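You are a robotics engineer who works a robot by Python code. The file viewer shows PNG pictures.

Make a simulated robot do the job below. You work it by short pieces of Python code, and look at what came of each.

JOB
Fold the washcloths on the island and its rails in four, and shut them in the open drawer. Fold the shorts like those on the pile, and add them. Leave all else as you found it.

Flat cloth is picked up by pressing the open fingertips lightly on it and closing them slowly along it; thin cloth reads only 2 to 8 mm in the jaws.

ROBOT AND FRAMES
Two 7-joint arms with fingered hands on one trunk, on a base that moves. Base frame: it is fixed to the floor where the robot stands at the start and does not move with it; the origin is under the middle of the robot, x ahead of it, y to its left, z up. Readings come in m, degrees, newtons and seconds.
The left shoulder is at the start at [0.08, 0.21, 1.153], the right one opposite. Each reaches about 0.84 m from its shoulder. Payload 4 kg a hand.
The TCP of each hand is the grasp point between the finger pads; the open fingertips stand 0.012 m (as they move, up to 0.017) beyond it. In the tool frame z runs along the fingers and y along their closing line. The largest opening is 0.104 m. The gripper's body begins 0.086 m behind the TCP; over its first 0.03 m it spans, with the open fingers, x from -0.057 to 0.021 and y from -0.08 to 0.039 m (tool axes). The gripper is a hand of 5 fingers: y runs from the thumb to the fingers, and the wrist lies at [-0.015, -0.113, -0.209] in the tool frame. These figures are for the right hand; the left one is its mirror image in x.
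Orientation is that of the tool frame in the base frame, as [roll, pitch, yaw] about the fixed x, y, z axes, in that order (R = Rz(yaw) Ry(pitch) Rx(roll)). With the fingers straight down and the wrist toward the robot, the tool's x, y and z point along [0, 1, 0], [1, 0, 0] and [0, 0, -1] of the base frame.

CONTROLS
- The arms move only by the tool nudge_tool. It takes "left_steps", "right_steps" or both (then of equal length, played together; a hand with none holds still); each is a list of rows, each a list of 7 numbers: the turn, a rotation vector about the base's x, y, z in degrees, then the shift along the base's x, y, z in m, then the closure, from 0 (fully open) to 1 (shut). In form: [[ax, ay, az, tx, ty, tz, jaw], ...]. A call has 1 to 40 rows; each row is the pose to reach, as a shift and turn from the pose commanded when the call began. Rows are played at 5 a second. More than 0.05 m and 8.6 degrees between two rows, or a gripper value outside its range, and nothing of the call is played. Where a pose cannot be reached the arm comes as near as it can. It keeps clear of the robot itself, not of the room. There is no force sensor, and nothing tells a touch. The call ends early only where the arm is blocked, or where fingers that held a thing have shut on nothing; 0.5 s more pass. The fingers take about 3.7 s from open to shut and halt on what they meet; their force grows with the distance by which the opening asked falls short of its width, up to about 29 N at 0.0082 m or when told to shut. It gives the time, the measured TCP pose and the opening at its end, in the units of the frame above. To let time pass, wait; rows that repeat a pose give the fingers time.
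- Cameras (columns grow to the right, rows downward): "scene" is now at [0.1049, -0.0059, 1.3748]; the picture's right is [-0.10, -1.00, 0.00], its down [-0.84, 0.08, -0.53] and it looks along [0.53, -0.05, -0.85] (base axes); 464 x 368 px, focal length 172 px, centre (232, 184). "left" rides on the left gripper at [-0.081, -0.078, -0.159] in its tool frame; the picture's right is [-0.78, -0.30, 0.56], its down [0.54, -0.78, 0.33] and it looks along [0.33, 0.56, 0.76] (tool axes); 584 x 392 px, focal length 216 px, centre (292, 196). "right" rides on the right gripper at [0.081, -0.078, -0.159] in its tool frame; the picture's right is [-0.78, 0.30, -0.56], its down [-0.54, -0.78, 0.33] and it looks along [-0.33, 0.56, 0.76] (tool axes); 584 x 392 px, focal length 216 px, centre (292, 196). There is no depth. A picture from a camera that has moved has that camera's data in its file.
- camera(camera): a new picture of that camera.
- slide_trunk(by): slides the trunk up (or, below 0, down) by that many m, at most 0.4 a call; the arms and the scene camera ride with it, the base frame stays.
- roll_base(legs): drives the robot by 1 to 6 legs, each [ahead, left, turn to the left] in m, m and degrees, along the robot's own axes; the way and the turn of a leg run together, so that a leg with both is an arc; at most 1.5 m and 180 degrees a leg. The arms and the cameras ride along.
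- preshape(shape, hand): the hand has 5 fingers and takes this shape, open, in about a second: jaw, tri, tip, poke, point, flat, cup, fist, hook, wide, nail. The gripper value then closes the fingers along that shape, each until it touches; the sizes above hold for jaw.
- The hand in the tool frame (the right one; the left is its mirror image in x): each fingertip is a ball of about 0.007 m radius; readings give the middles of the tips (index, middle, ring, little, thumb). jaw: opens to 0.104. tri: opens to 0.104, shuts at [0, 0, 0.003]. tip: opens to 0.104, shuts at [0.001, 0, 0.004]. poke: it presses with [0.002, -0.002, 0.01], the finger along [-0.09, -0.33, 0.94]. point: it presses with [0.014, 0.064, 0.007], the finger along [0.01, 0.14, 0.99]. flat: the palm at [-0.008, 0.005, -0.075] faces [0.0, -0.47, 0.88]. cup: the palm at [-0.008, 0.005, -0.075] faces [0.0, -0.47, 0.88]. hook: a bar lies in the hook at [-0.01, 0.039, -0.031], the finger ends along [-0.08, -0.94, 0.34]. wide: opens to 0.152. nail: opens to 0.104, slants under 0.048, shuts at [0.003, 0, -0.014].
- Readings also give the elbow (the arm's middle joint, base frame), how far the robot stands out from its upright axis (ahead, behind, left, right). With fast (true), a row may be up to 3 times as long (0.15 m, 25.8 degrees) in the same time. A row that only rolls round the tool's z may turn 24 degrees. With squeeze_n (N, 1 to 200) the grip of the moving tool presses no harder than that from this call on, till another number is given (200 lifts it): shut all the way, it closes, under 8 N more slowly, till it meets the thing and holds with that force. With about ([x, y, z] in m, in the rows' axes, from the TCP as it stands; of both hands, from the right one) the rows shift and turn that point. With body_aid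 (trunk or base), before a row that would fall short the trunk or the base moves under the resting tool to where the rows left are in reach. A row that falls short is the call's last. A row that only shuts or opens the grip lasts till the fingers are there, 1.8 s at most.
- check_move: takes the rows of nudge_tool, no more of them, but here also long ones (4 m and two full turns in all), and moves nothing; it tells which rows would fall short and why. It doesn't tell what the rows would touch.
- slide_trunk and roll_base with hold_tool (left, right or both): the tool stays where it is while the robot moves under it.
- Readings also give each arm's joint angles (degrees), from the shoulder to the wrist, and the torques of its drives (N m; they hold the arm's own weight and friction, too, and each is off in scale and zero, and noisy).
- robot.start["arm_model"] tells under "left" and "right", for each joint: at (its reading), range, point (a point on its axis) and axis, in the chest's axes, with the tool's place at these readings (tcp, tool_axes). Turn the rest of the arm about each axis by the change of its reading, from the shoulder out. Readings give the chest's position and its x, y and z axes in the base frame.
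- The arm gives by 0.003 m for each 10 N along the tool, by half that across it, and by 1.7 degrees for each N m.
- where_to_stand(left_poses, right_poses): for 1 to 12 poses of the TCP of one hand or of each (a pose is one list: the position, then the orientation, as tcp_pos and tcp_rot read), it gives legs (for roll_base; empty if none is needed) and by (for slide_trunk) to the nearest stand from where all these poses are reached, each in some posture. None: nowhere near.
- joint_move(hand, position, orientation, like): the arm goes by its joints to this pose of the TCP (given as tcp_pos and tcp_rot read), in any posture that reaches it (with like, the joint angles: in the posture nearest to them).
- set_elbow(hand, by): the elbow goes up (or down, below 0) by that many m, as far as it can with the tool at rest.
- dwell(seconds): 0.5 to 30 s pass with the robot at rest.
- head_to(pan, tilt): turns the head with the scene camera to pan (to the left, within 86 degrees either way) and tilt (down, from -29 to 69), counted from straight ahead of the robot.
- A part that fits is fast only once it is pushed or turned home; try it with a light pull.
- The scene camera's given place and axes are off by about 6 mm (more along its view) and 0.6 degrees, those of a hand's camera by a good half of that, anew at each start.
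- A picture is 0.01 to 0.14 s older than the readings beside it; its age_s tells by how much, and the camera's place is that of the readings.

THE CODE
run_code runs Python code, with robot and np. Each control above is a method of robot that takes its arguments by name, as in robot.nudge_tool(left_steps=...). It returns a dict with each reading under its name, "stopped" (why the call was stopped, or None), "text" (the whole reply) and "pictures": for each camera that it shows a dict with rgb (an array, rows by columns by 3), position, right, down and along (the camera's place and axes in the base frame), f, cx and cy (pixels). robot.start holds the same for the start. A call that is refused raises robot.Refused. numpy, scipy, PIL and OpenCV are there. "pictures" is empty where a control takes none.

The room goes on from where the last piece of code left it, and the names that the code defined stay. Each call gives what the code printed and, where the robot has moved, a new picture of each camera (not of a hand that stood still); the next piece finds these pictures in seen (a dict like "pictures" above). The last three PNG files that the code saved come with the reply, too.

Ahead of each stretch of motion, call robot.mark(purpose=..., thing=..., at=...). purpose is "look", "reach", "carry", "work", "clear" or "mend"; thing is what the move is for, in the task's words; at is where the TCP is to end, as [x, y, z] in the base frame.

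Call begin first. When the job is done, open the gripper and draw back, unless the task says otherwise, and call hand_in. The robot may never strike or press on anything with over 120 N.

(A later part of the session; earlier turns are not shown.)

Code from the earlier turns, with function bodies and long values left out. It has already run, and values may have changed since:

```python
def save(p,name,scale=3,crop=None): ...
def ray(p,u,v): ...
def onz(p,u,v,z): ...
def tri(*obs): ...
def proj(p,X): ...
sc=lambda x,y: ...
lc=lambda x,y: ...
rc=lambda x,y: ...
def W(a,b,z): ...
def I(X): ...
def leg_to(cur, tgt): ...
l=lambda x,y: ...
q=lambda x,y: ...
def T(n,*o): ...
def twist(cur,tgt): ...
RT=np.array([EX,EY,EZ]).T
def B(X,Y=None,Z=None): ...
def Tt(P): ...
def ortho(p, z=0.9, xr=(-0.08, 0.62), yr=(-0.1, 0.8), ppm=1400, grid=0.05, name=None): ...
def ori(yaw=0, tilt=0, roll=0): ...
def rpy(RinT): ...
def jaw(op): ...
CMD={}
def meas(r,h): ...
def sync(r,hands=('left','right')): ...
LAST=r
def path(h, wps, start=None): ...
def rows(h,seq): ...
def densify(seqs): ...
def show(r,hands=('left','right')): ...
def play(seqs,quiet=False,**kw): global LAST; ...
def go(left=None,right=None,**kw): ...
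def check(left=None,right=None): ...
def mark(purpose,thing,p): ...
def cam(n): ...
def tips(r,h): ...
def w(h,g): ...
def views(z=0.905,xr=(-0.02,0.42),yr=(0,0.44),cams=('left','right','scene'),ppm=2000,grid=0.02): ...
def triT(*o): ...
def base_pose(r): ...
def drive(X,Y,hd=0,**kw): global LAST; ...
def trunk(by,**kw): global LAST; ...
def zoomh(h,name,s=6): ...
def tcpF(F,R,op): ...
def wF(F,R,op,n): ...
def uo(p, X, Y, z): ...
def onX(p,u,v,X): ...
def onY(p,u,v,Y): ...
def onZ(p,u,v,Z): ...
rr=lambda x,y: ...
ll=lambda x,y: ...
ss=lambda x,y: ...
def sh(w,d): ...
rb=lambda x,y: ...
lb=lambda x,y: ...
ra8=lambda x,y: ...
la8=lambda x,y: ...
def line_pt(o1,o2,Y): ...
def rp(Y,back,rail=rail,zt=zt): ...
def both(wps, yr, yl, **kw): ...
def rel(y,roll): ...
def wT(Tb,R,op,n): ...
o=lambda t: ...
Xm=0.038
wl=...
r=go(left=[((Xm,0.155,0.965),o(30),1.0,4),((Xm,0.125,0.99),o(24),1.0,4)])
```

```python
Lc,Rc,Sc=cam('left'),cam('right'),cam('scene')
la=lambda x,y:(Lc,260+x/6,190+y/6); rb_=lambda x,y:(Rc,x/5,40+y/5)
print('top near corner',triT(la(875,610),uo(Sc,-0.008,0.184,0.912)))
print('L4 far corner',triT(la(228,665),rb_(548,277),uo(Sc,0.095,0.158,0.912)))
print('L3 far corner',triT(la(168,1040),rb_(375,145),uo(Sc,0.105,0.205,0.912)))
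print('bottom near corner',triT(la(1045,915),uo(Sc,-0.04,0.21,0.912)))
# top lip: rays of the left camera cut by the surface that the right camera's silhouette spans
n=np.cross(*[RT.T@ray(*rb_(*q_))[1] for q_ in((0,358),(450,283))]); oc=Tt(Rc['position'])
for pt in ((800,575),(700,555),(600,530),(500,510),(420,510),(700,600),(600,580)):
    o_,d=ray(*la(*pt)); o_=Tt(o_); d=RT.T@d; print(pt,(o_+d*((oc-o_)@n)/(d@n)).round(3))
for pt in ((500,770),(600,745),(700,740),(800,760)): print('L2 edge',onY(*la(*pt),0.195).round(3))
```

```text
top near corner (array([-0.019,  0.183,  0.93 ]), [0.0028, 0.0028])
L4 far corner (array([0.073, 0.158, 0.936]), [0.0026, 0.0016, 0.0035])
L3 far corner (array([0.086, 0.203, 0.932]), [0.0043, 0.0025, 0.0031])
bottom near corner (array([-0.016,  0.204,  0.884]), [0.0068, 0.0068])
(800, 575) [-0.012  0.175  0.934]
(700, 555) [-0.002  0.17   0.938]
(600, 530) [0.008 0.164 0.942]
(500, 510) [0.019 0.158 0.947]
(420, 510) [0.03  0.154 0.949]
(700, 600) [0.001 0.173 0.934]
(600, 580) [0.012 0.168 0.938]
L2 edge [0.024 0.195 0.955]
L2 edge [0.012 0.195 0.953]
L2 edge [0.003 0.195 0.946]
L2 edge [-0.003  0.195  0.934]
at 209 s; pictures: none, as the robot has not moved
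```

```python
Xs=0.012; Rn=ori(90,-50)
wl=[((0.03,0.24,1.02),o(10),0.9,4),((0.02,0.46,1.04),ori(-15,5),jaw(0.03),10)]
wr=[(None,None,None,3),((-0.01,0.05,1.03),ori(60,0),jaw(0.045),9),wF((Xs,0.215,0.975),ori(90,-42),0.04,10),wF((Xs,0.205,0.9245),Rn,0.04,5)]
check(right=wr[1:]+[wF((Xs,0.135,0.9235),Rn,0.04,5)])
r=go(left=wl,right=wr)
print(tips(r,'right'))
save(cam('right'),'a.png',5,(130,120,400,360)); save(cam('scene'),'c.png',14,(205,140,295,210))
```

```text
right hand would fall short: row 2, 3, 4 (row 2: the arm would meet the other arm; short by 0.012 m and 4.0 degrees; the last pose is in reach with the trunk moved by -0.05 m; with body_aid the robot looks for a place from which the rows are in reach)
right fingertips at the last pose, as now bent (base frame): [[0.826, 0.381, 0.914], [0.83, 0.365, 0.914], [0.836, 0.349, 0.915], [0.85, 0.338, 0.921], [0.777, 0.364, 0.975]]
left T [0.0196 0.4611 1.0395] err mm [-0.4  1.1 -0.5] rot err [ 0.1 -0.3 -0.2] open 0.0295 q [ 60.  71. -57. 110.  63. -88.  20.] elbow [-0.27  0.68  1.06]
right T [0.0123 0.1906 0.9471] err mm [ 0.3 -0.1 -0.7] rot err [-0.3  0.  -0.1] open 0.0408 q [  -4.   99. -105.   59.   99.  -93.  -29.] elbow [-0.1   0.01  1.22]
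[[0.0061 0.2053 0.9238]
 [0.0235 0.2043 0.9234]
 [0.041  0.2072 0.9252]
 [0.054  0.2191 0.9317]
 [0.0126 0.1699 0.9675]]
at 215 s; pictures: scene, right, left, a.png, c.png
```

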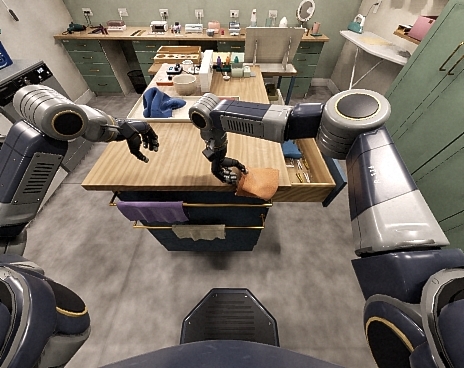

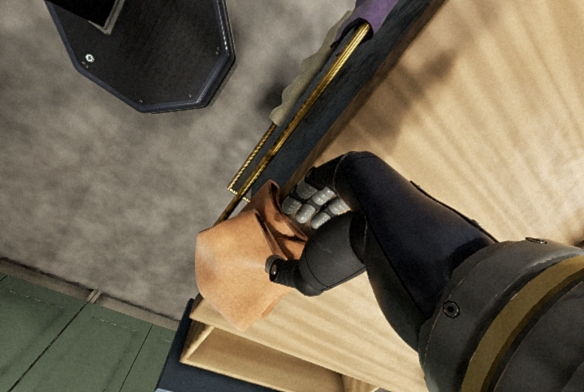

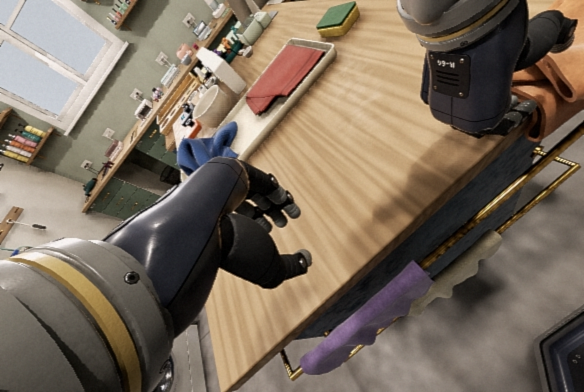

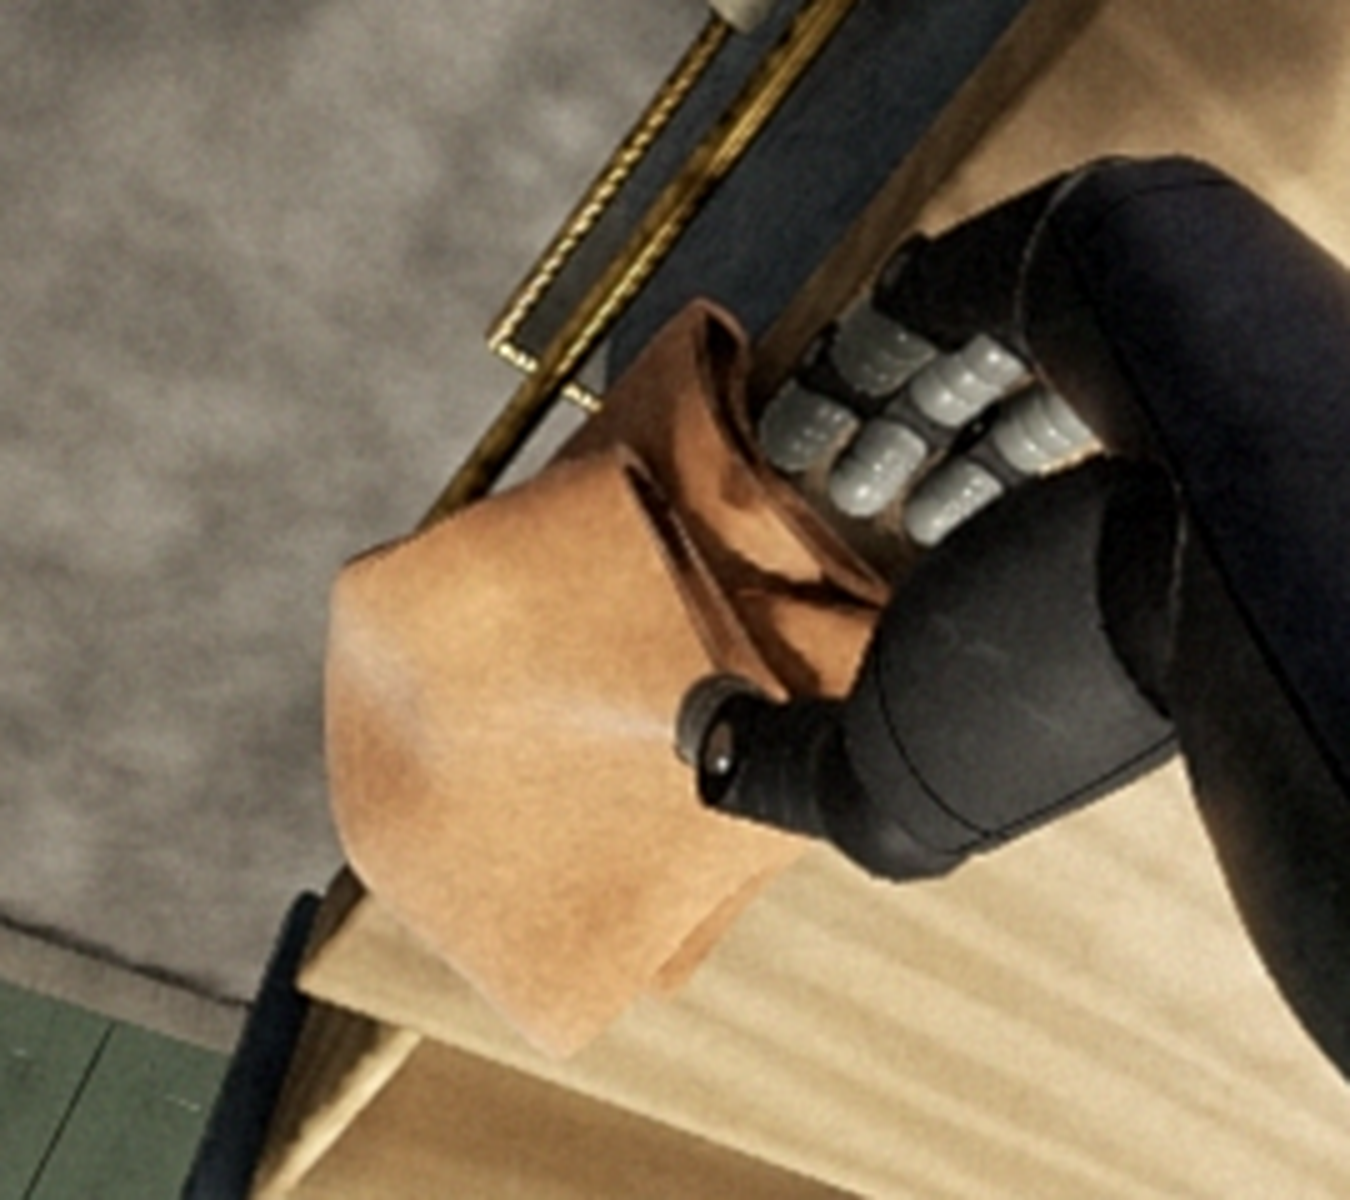

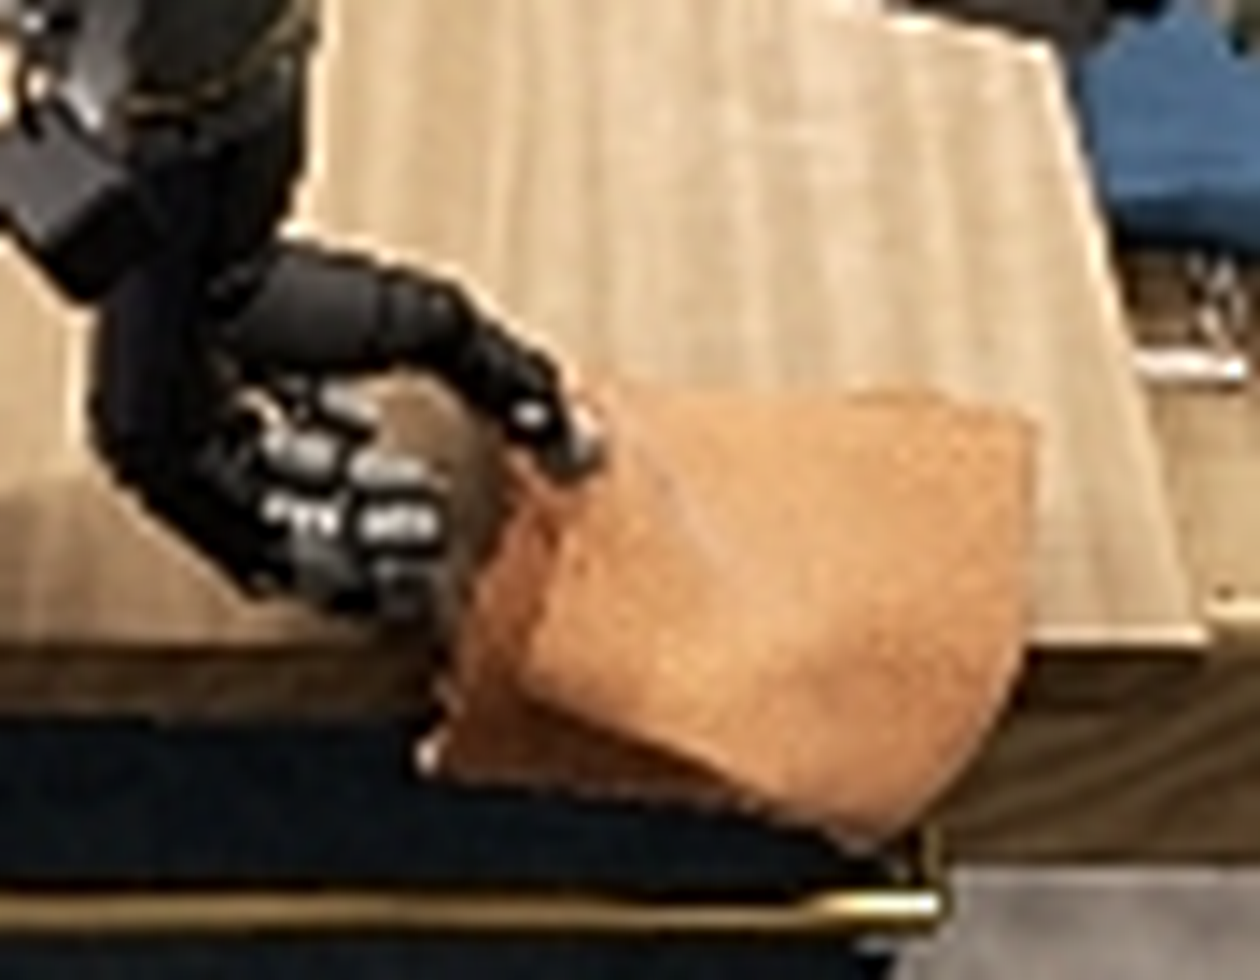

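```python
Xs=0.009
r=go(right=[wF((Xs,0.14,0.923),Rn,0.04,8)])
save(cam('right'),'a.png',5,(130,120,400,360))
r=go(right=[wF((Xs,0.138,0.9245),Rn,0.008,6),(None,None,1.0,3)])
print(tips(r,'right'))
save(cam('right'),'b.png',5,(130,120,400,360)); save(cam('scene'),'c.png',14,(205,140,295,210))
```

```text
right T [0.0095 0.1256 0.9458] err mm [ 0.5 -0.2 -0.5] rot err [-0.3  0.  -0.1] open 0.0408 q [   8.  100. -105.   70.   98.  -91.  -30.] elbow [-0.11 -0.05  1.23]
right T [0.0092 0.1337 0.9346] err mm [ 0.2 -0.3 -0.9] rot err [-0.3  0.   0. ] open 0.0 q [   6.   99. -105.   69.   97.  -91.  -29.] elbow [-0.11 -0.04  1.22]
[[0.0024 0.1339 0.929 ]
 [0.0207 0.1327 0.9294]
 [0.0371 0.1356 0.9322]
 [0.0524 0.1474 0.9376]
 [0.0092 0.1278 0.9371]]
at 222 s; pictures: scene, right, a.png, b.png, c.png
```

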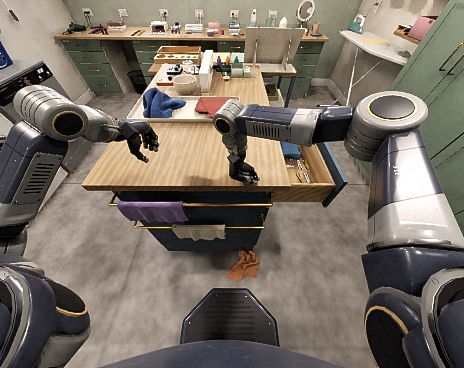

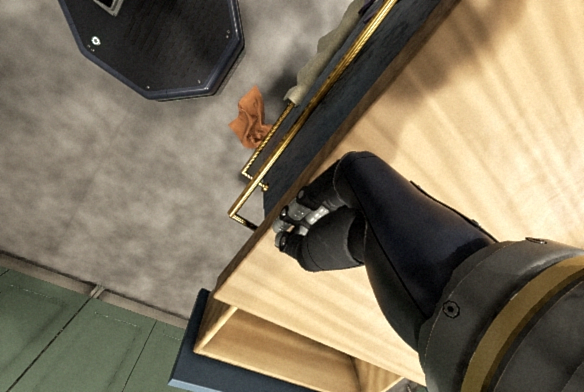

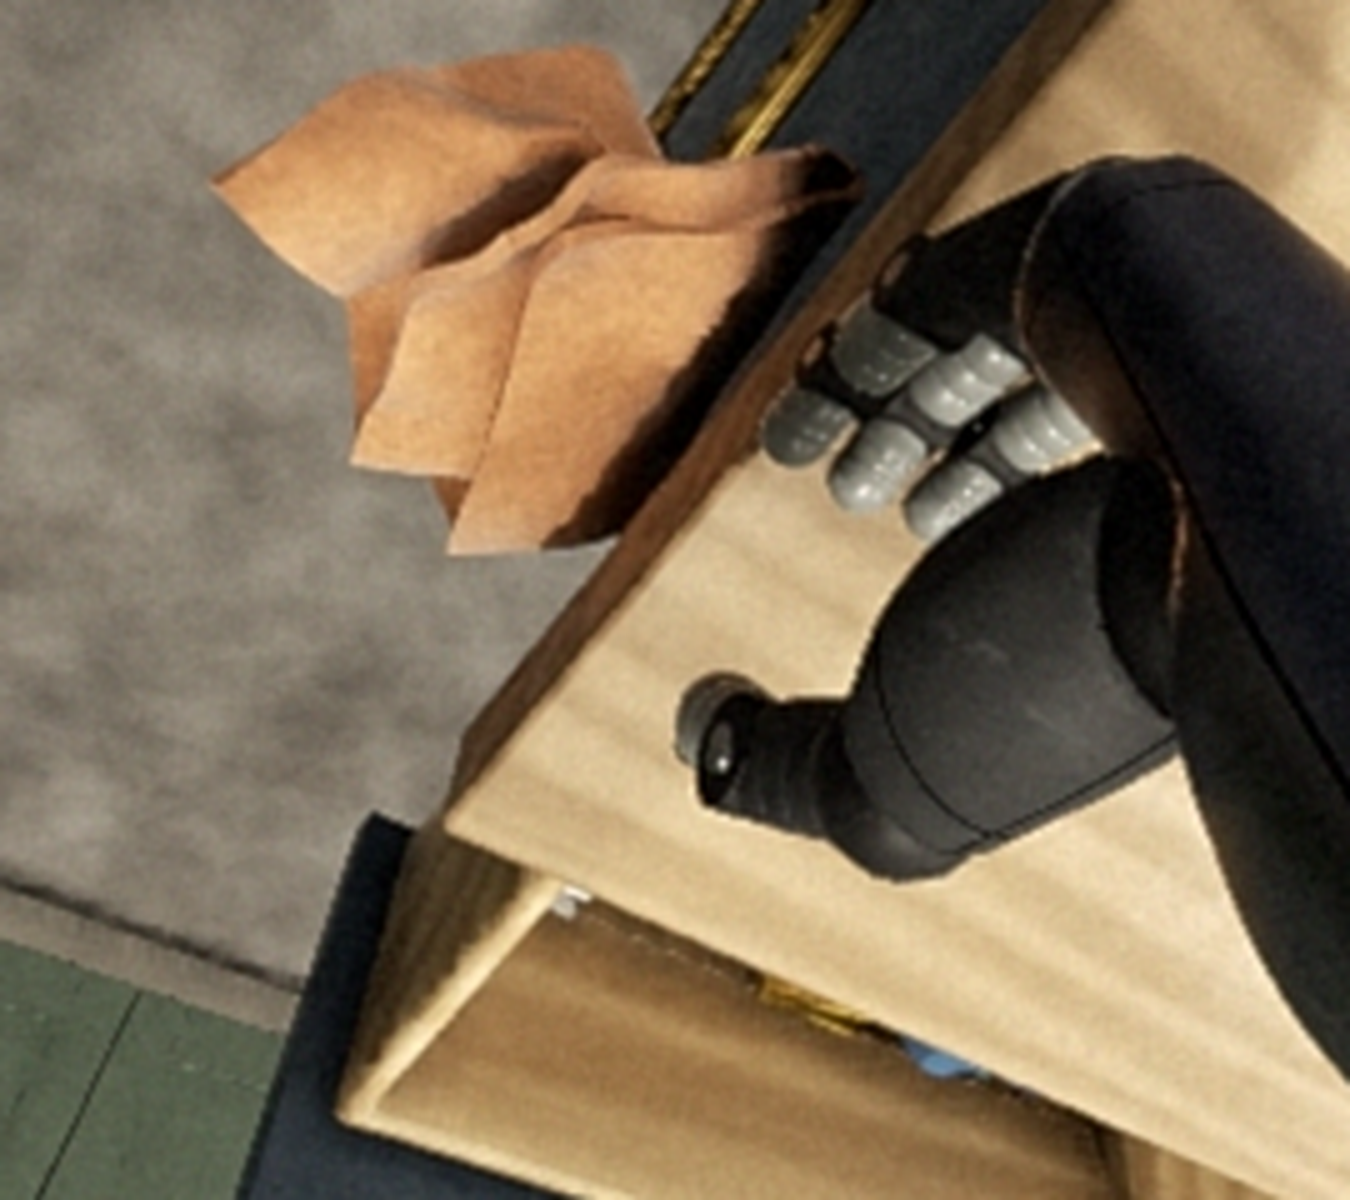

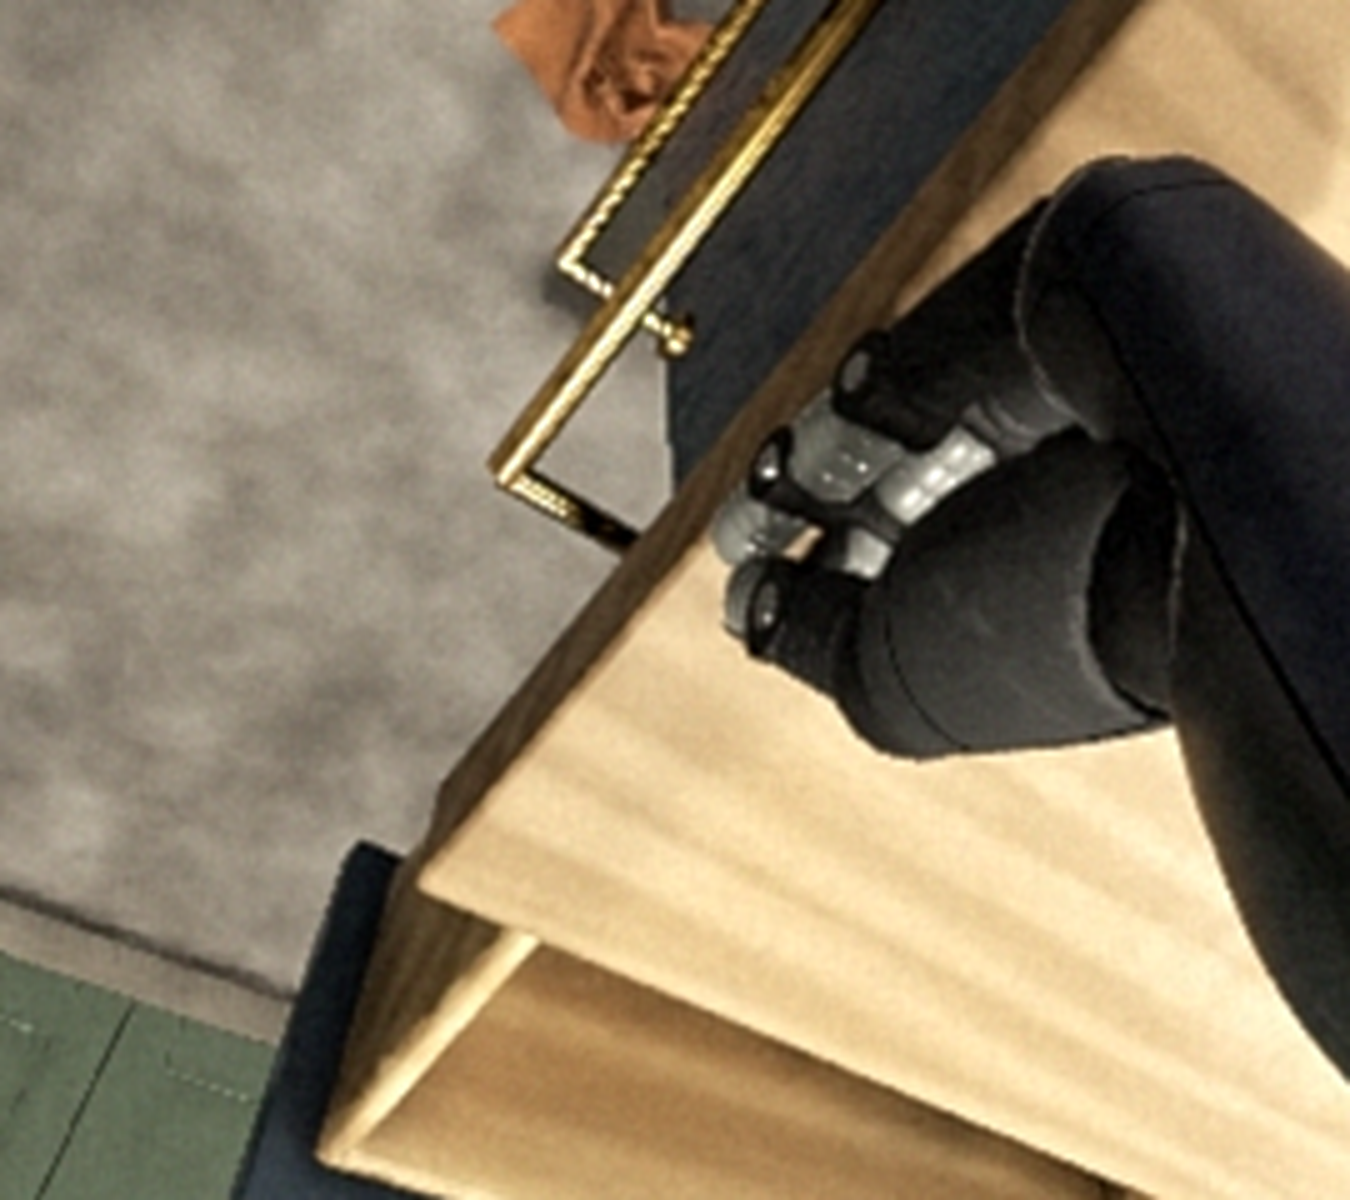

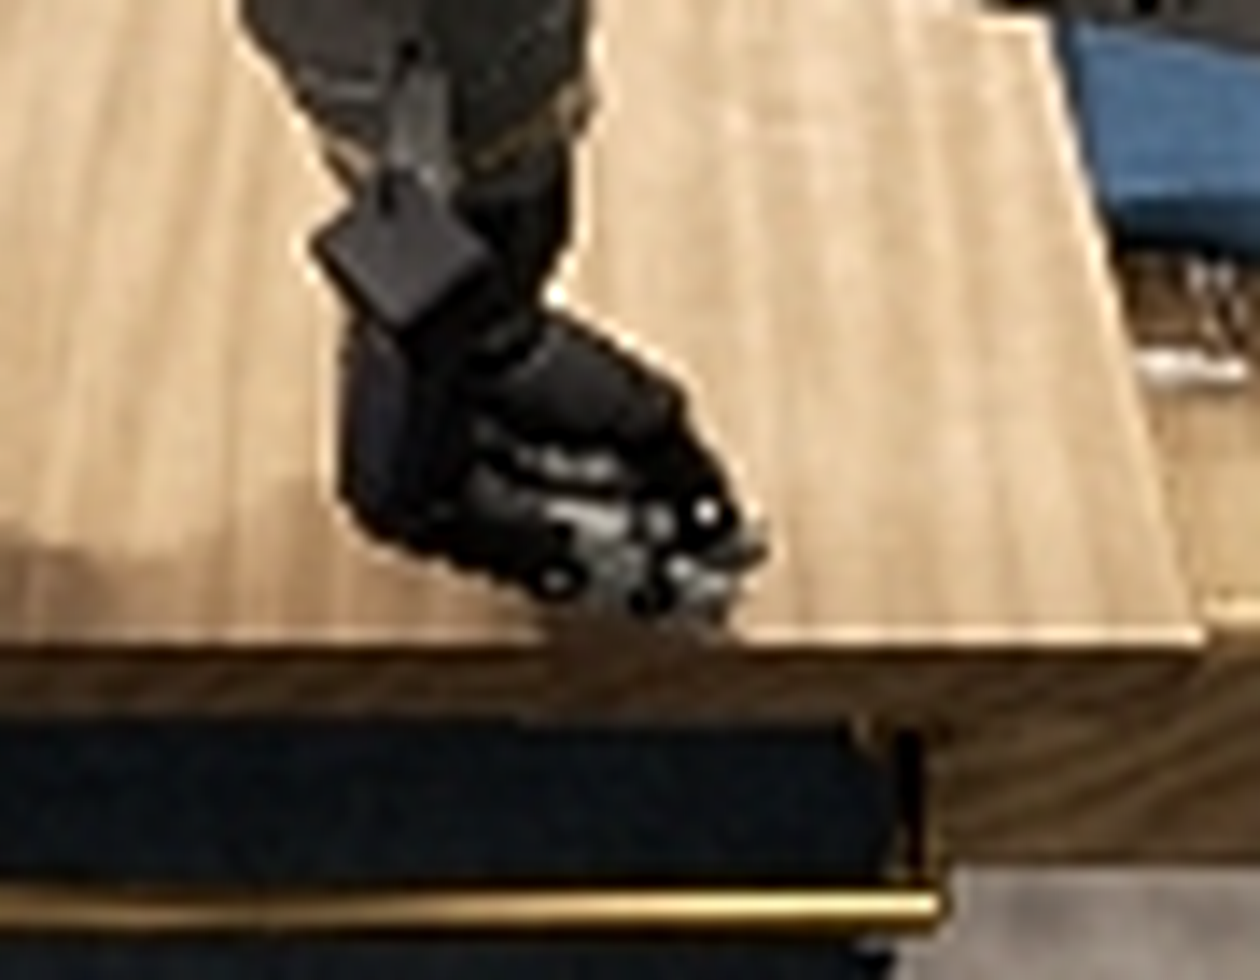

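```python
CMD['right']=(CMD['right'][0],CMD['right'][1],1.0)
Rc,Sc=cam('right'),cam('scene')
ortho(Sc,0.01,(-0.3,0.2),(-0.15,0.4),1800,0.05,'a.png'); ortho(Rc,0.01,(-0.3,0.2),(-0.15,0.4),1800,0.05,'b.png')
print(LAST['trunk travel left (down, up)'])
```

```text
[-0.54, 0.3]
at 222 s; pictures: a.png, b.png
```

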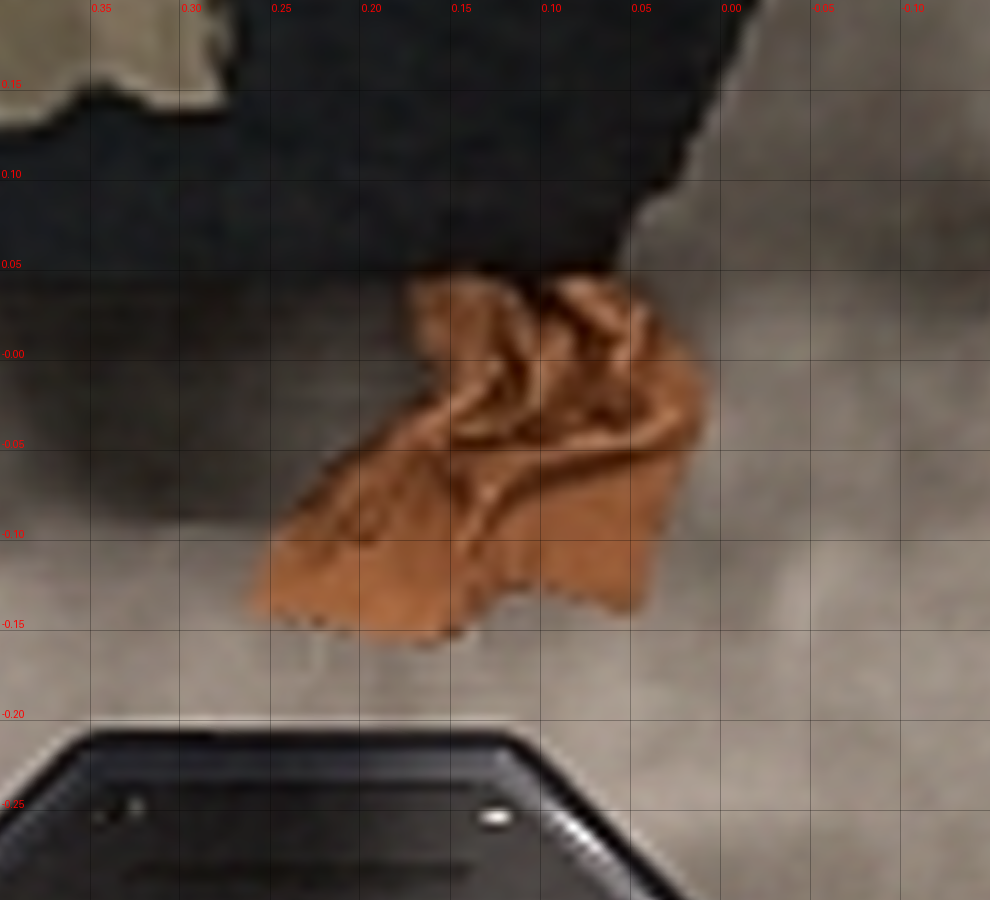

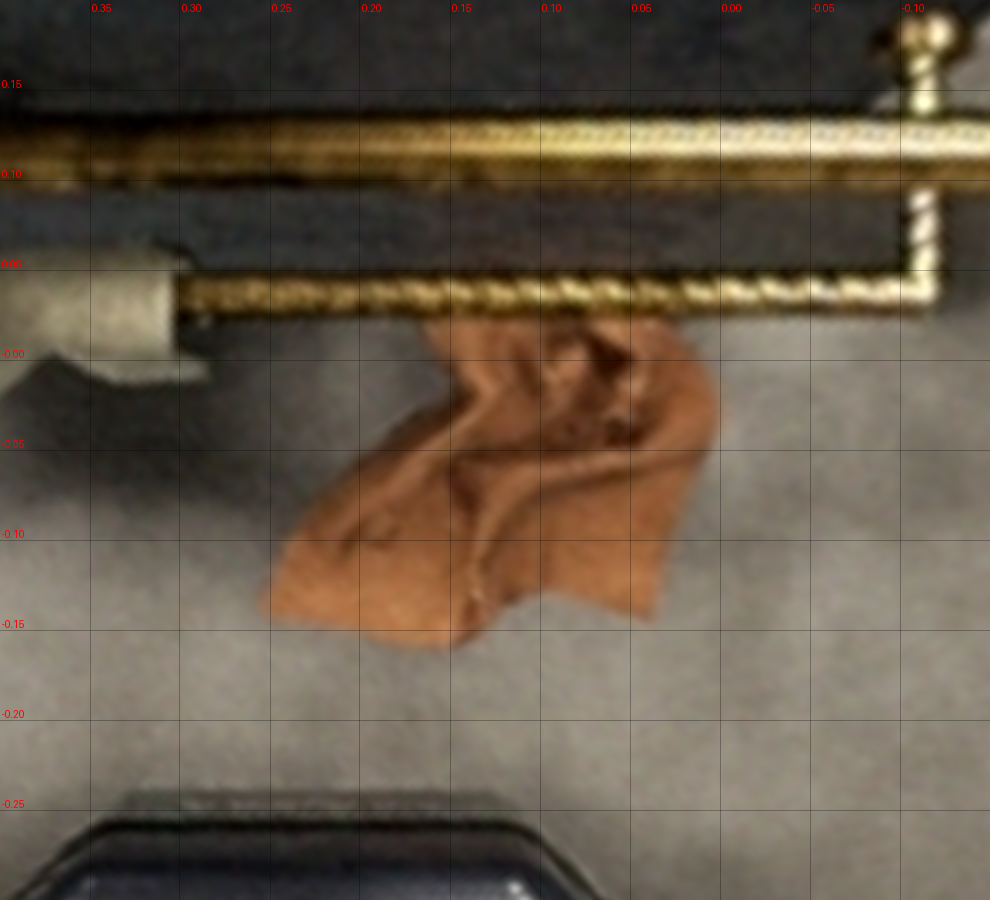

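```python
mark('mend','orange washcloth on the floor',[-0.12,0.06,0.012])
r=go(right=[((0.02,0.14,0.99),ori(80,-30),0.9,4),((0.03,0.11,1.0),ori(0,6,4),jaw(0.05),12)],left=[(None,None,None,6),((0.03,0.34,1.0),ori(0,6,-4),jaw(0.05),10)])
r=drive(-0.64,0.15); r=trunk(-0.27); r=trunk(-0.26)
r=robot.head_to(pan=0,tilt=58); LAST=r; show(r)
check(left=[((-0.13,0.25,0.3),ori(0,5,-4)),((-0.12,0.24,0.012),ori(0,4,-2))],right=[((-0.13,0.04,0.3),ori(0,5,4)),((-0.12,0.06,0.012),ori(0,4,2))])
```

```text
left T [0.0298 0.341  0.9998] err mm [-0.2  1.  -0.2] rot err [ 0.2  0.  -0.1] open 0.0485 q [ 39.  69. -67. 113.  40. -93.  56.] elbow [-0.2   0.62  1.05]
right T [0.0303 0.1101 0.9992] err mm [ 0.3  0.1 -0.8] rot err [ 0.   0.1 -0.2] open 0.0488 q [ 43. 101. -91. 112.  59. -69.  80.] elbow [-0.2  -0.2   1.22]
base [-0.641  0.149  0.3  ] None
chest z 0.8957 None
chest z 0.6347 None
left T [-0.1314  0.2715  0.4702] err mm [-0.4 -0.1 -0.6] rot err [ 0.   0.1 -0. ] open 0.0485 q [ 39.  69. -67. 112.  40. -93.  56.] elbow [-0.36  0.55  0.52]
right T [-0.1299  0.0402  0.4693] err mm [-0.1 -0.1 -0.3] rot err [0. 0. 0.] open 0.0488 q [ 42.  95. -86. 112.  56. -74.  76.] elbow [-0.35 -0.28  0.66]
every row is in reach
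left fingertips at the last pose, as now bent (base frame): [[0.892, 0.494, 0.01], [0.908, 0.498, 0.009], [0.925, 0.501, 0.012], [0.94, 0.503, 0.024], [0.884, 0.558, 0.006]]
right fingertips at the last pose, as now bent (base frame): [[0.729, 0.455, 0.01], [0.713, 0.451, 0.01], [0.696, 0.447, 0.013], [0.681, 0.442, 0.025], [0.708, 0.516, 0.006]]
at 238 s; pictures: scene, right, left
```

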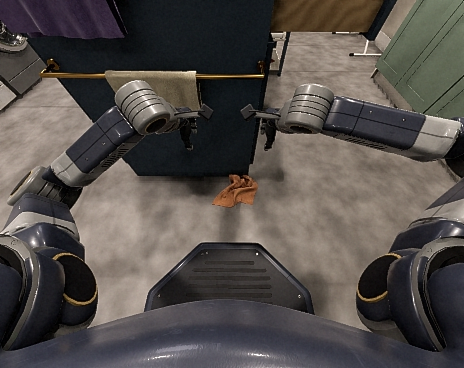

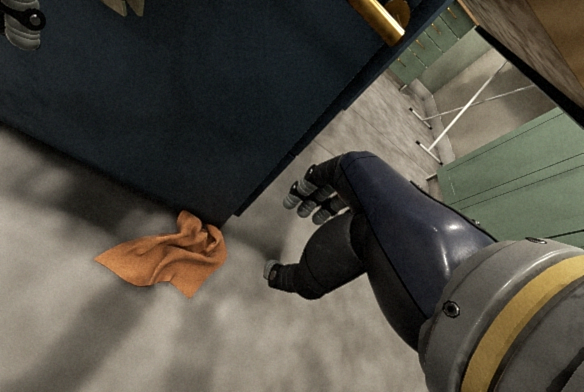

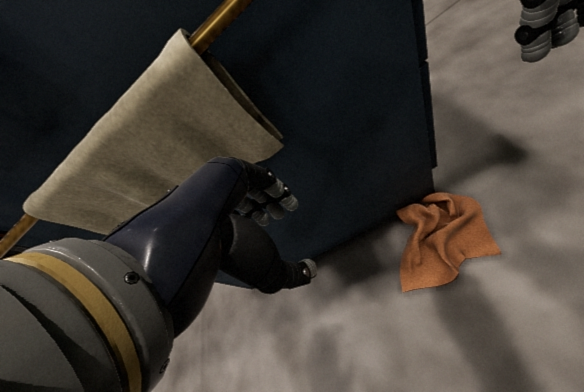

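```python
Lbeige=seen['left']; Sbeige=seen['scene']
r=go(left=[((-0.135,0.262,0.25),ori(-10,5,-3),None,6),((-0.125,0.245,0.09),ori(-18,4,-2),None,6)],right=[((-0.135,0.04,0.25),ori(10,5,3),None,6),((-0.125,0.055,0.09),ori(18,4,2),None,6)])
views(0.003,(-0.22,0.08),(-0.03,0.33),ppm=2600)
```

```text
left T [-0.1251  0.2449  0.0889] err mm [-0.1 -0.1 -1.1] rot err [-0.2  0.2 -0.1] open 0.049 q [  44.   37. -101.   68.   12.  -30.   44.] elbow [-0.44  0.5   0.4 ]
right T [-0.1246  0.0549  0.0895] err mm [ 0.4 -0.1 -0.5] rot err [ 0.1 -0.3  0.1] open 0.0488 q [  36.   52. -120.   68.    5.  -27.   79.] elbow [-0.37 -0.22  0.46]
at 242 s; pictures: scene, right, left, a.png, b.png, c.png
```

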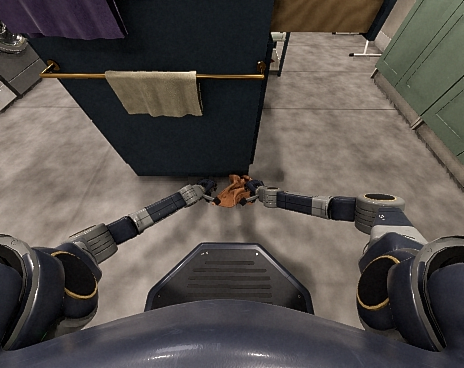

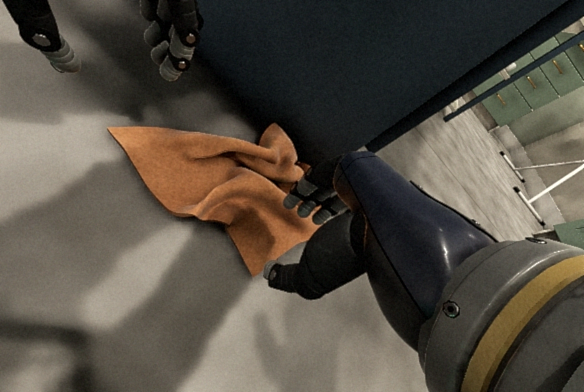

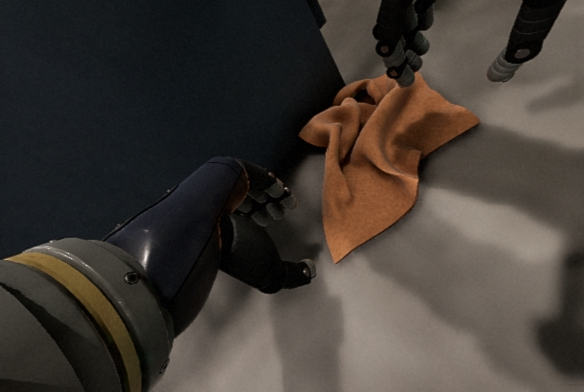

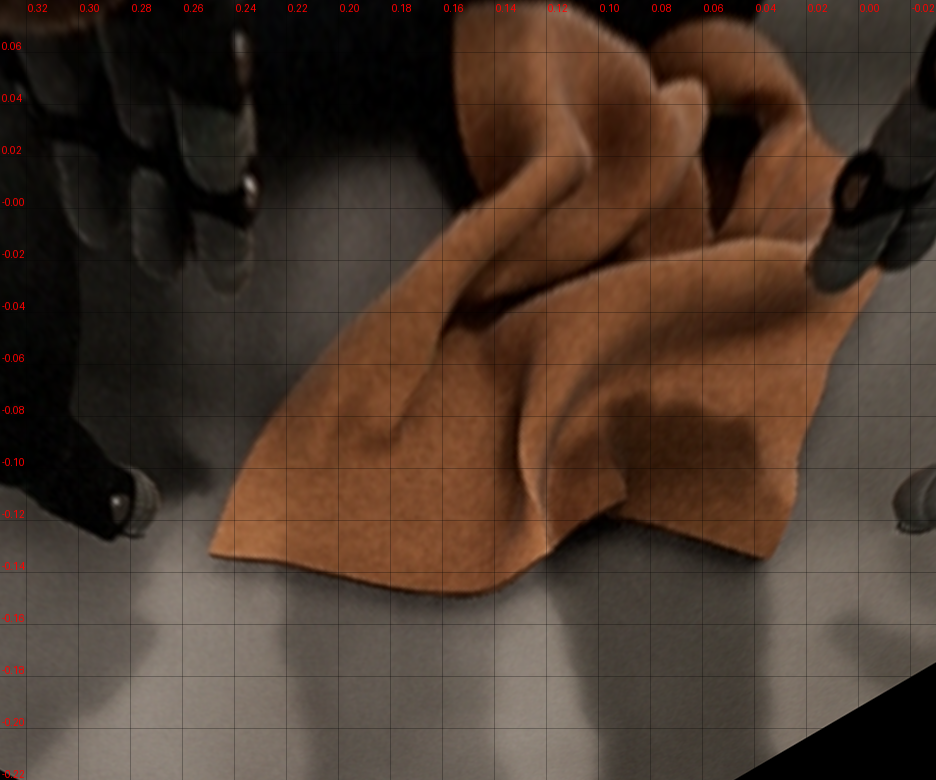

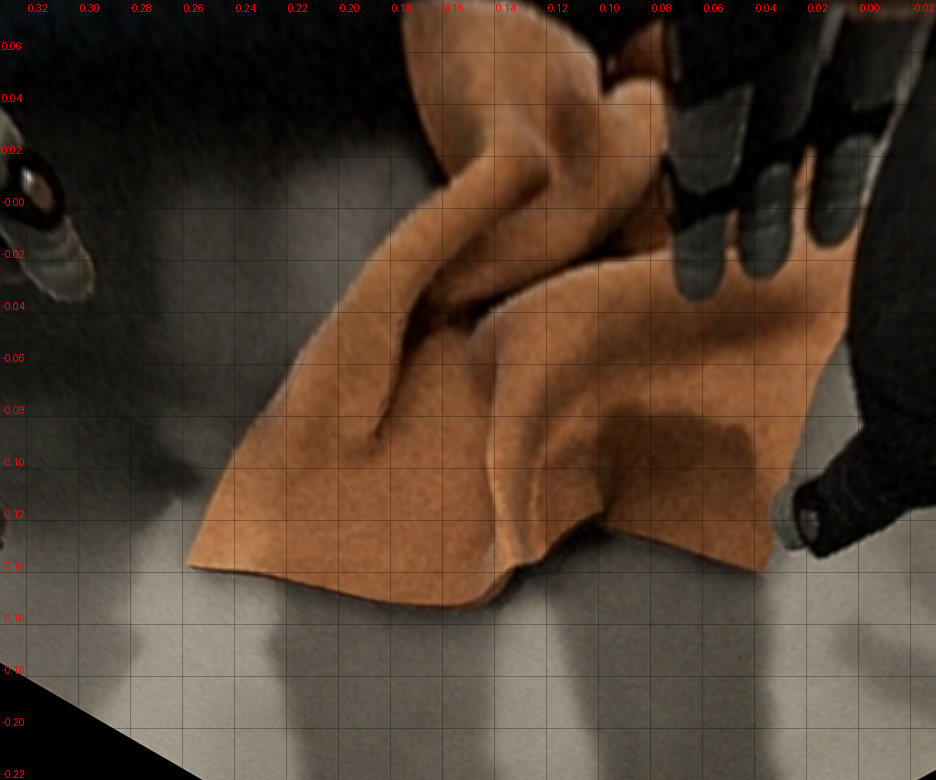

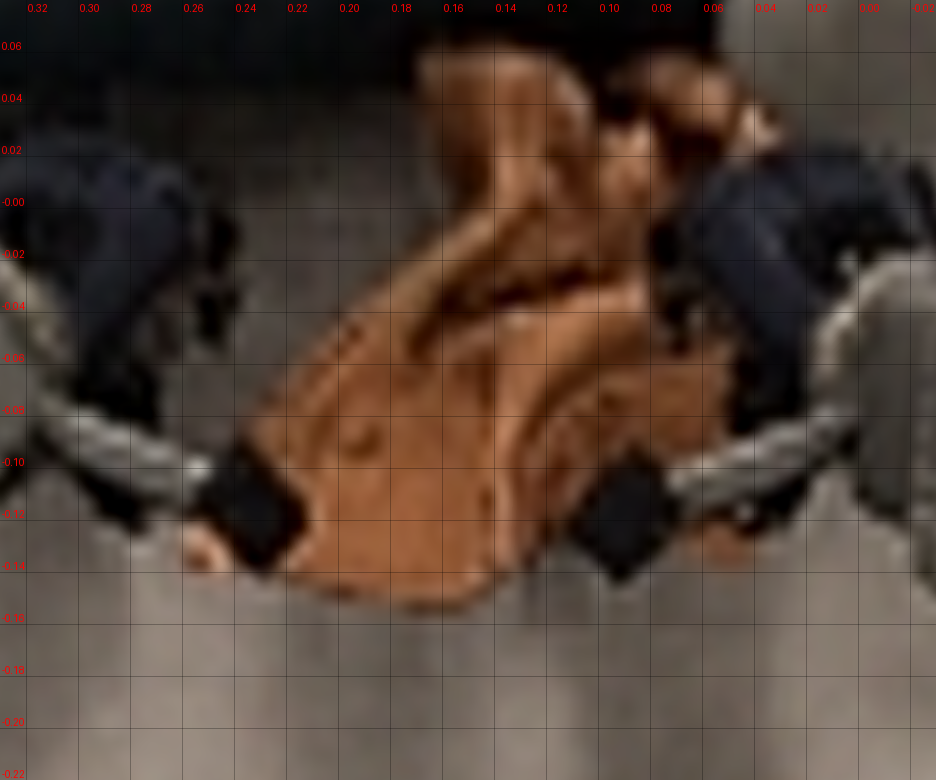

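```python
import inspect
pl=cam('left');pr=cam('right');ps=cam('scene')
save(pl,'a.png',2);save(pr,'b.png',2);save(ps,'c.png',2)
```

```text
at 242 s; pictures: a.png, b.png, c.png
```

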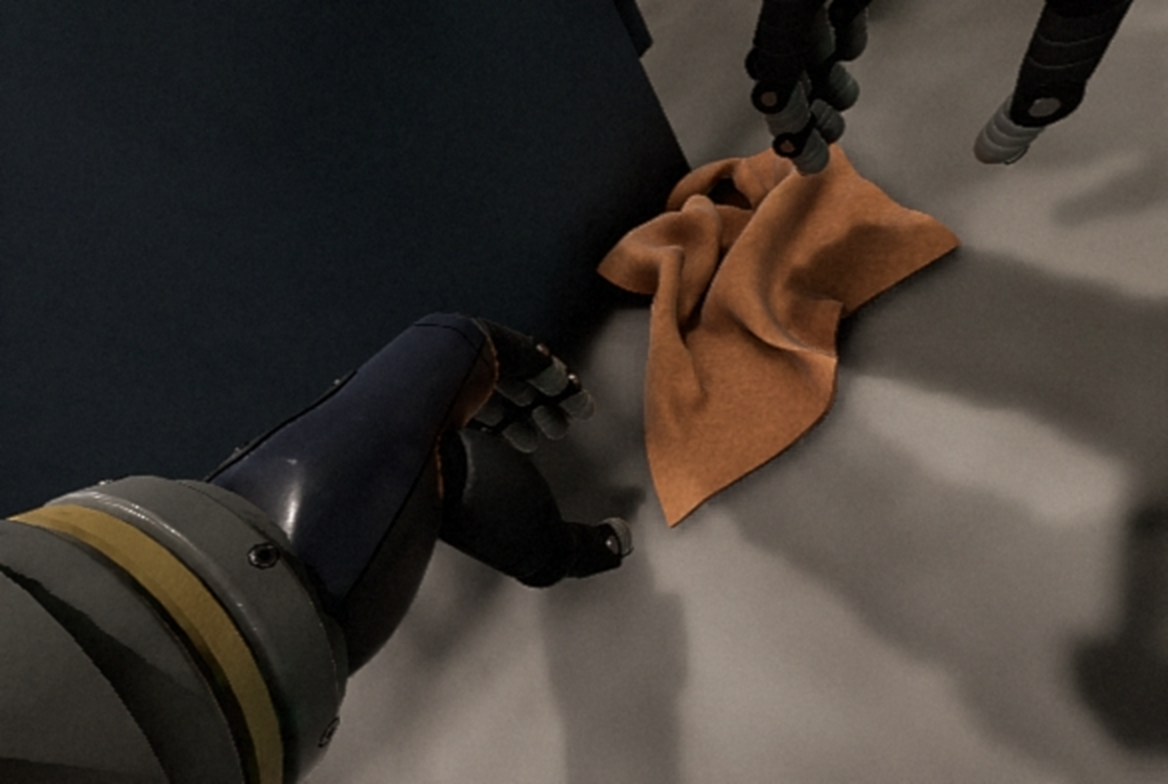

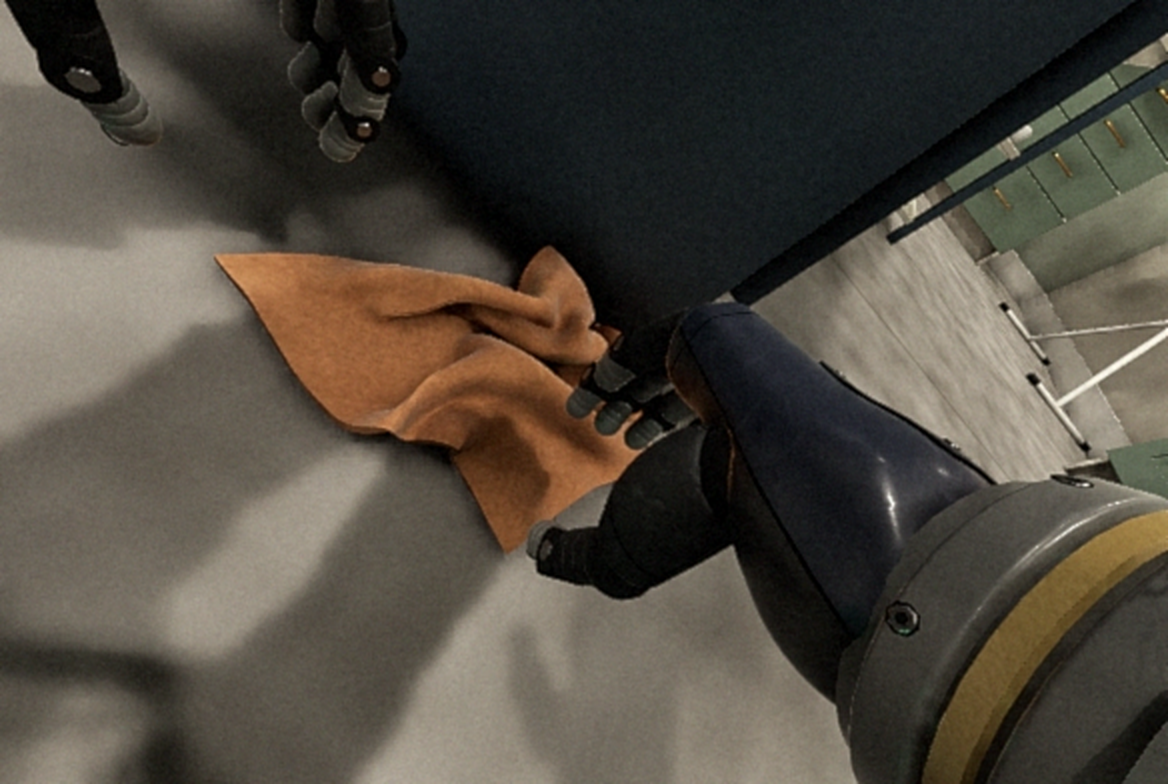

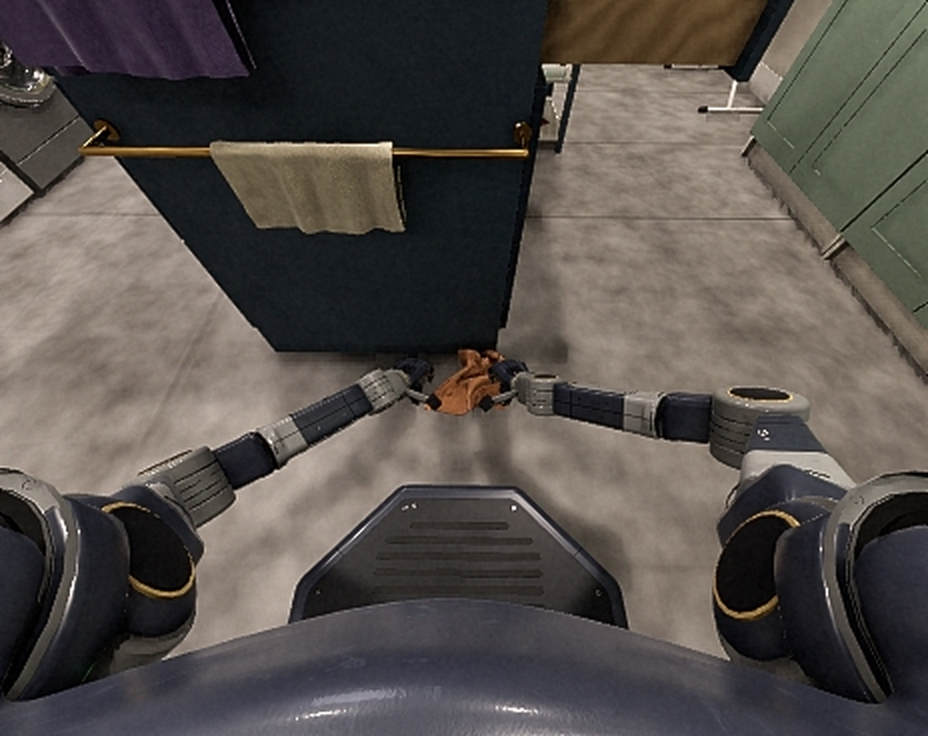

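```python
ortho(pl,0.004,(-0.22,0.06),(-0.04,0.34),2400,0.02,'a.png')
ortho(pr,0.004,(-0.22,0.06),(-0.04,0.34),2400,0.02,'b.png')
show(LAST)
print(tips(LAST,'left').round(4)); print(tips(LAST,'right').round(4))
```

```text
left T [-0.1251  0.2449  0.0889] err mm [-0.1 -0.1 -1.1] rot err [-0.2  0.2 -0.1] open 0.049 q [  44.   37. -101.   68.   12.  -30.   44.] elbow [-0.44  0.5   0.4 ]
right T [-0.1246  0.0549  0.0895] err mm [ 0.4 -0.1 -0.5] rot err [ 0.1 -0.3  0.1] open 0.0488 q [  36.   52. -120.   68.    5.  -27.   79.] elbow [-0.37 -0.22  0.46]
[[-0.0965  0.2283  0.0873]
 [-0.0909  0.2462  0.0866]
 [-0.085   0.2619  0.0903]
 [-0.0794  0.2751  0.1016]
 [-0.1555  0.256   0.0831]]
[[-0.097   0.0701  0.088 ]
 [-0.0908  0.0546  0.0877]
 [-0.0858  0.038   0.0908]
 [-0.0797  0.0234  0.1021]
 [-0.1556  0.0454  0.0838]]
at 242 s; pictures: a.png, b.png
```

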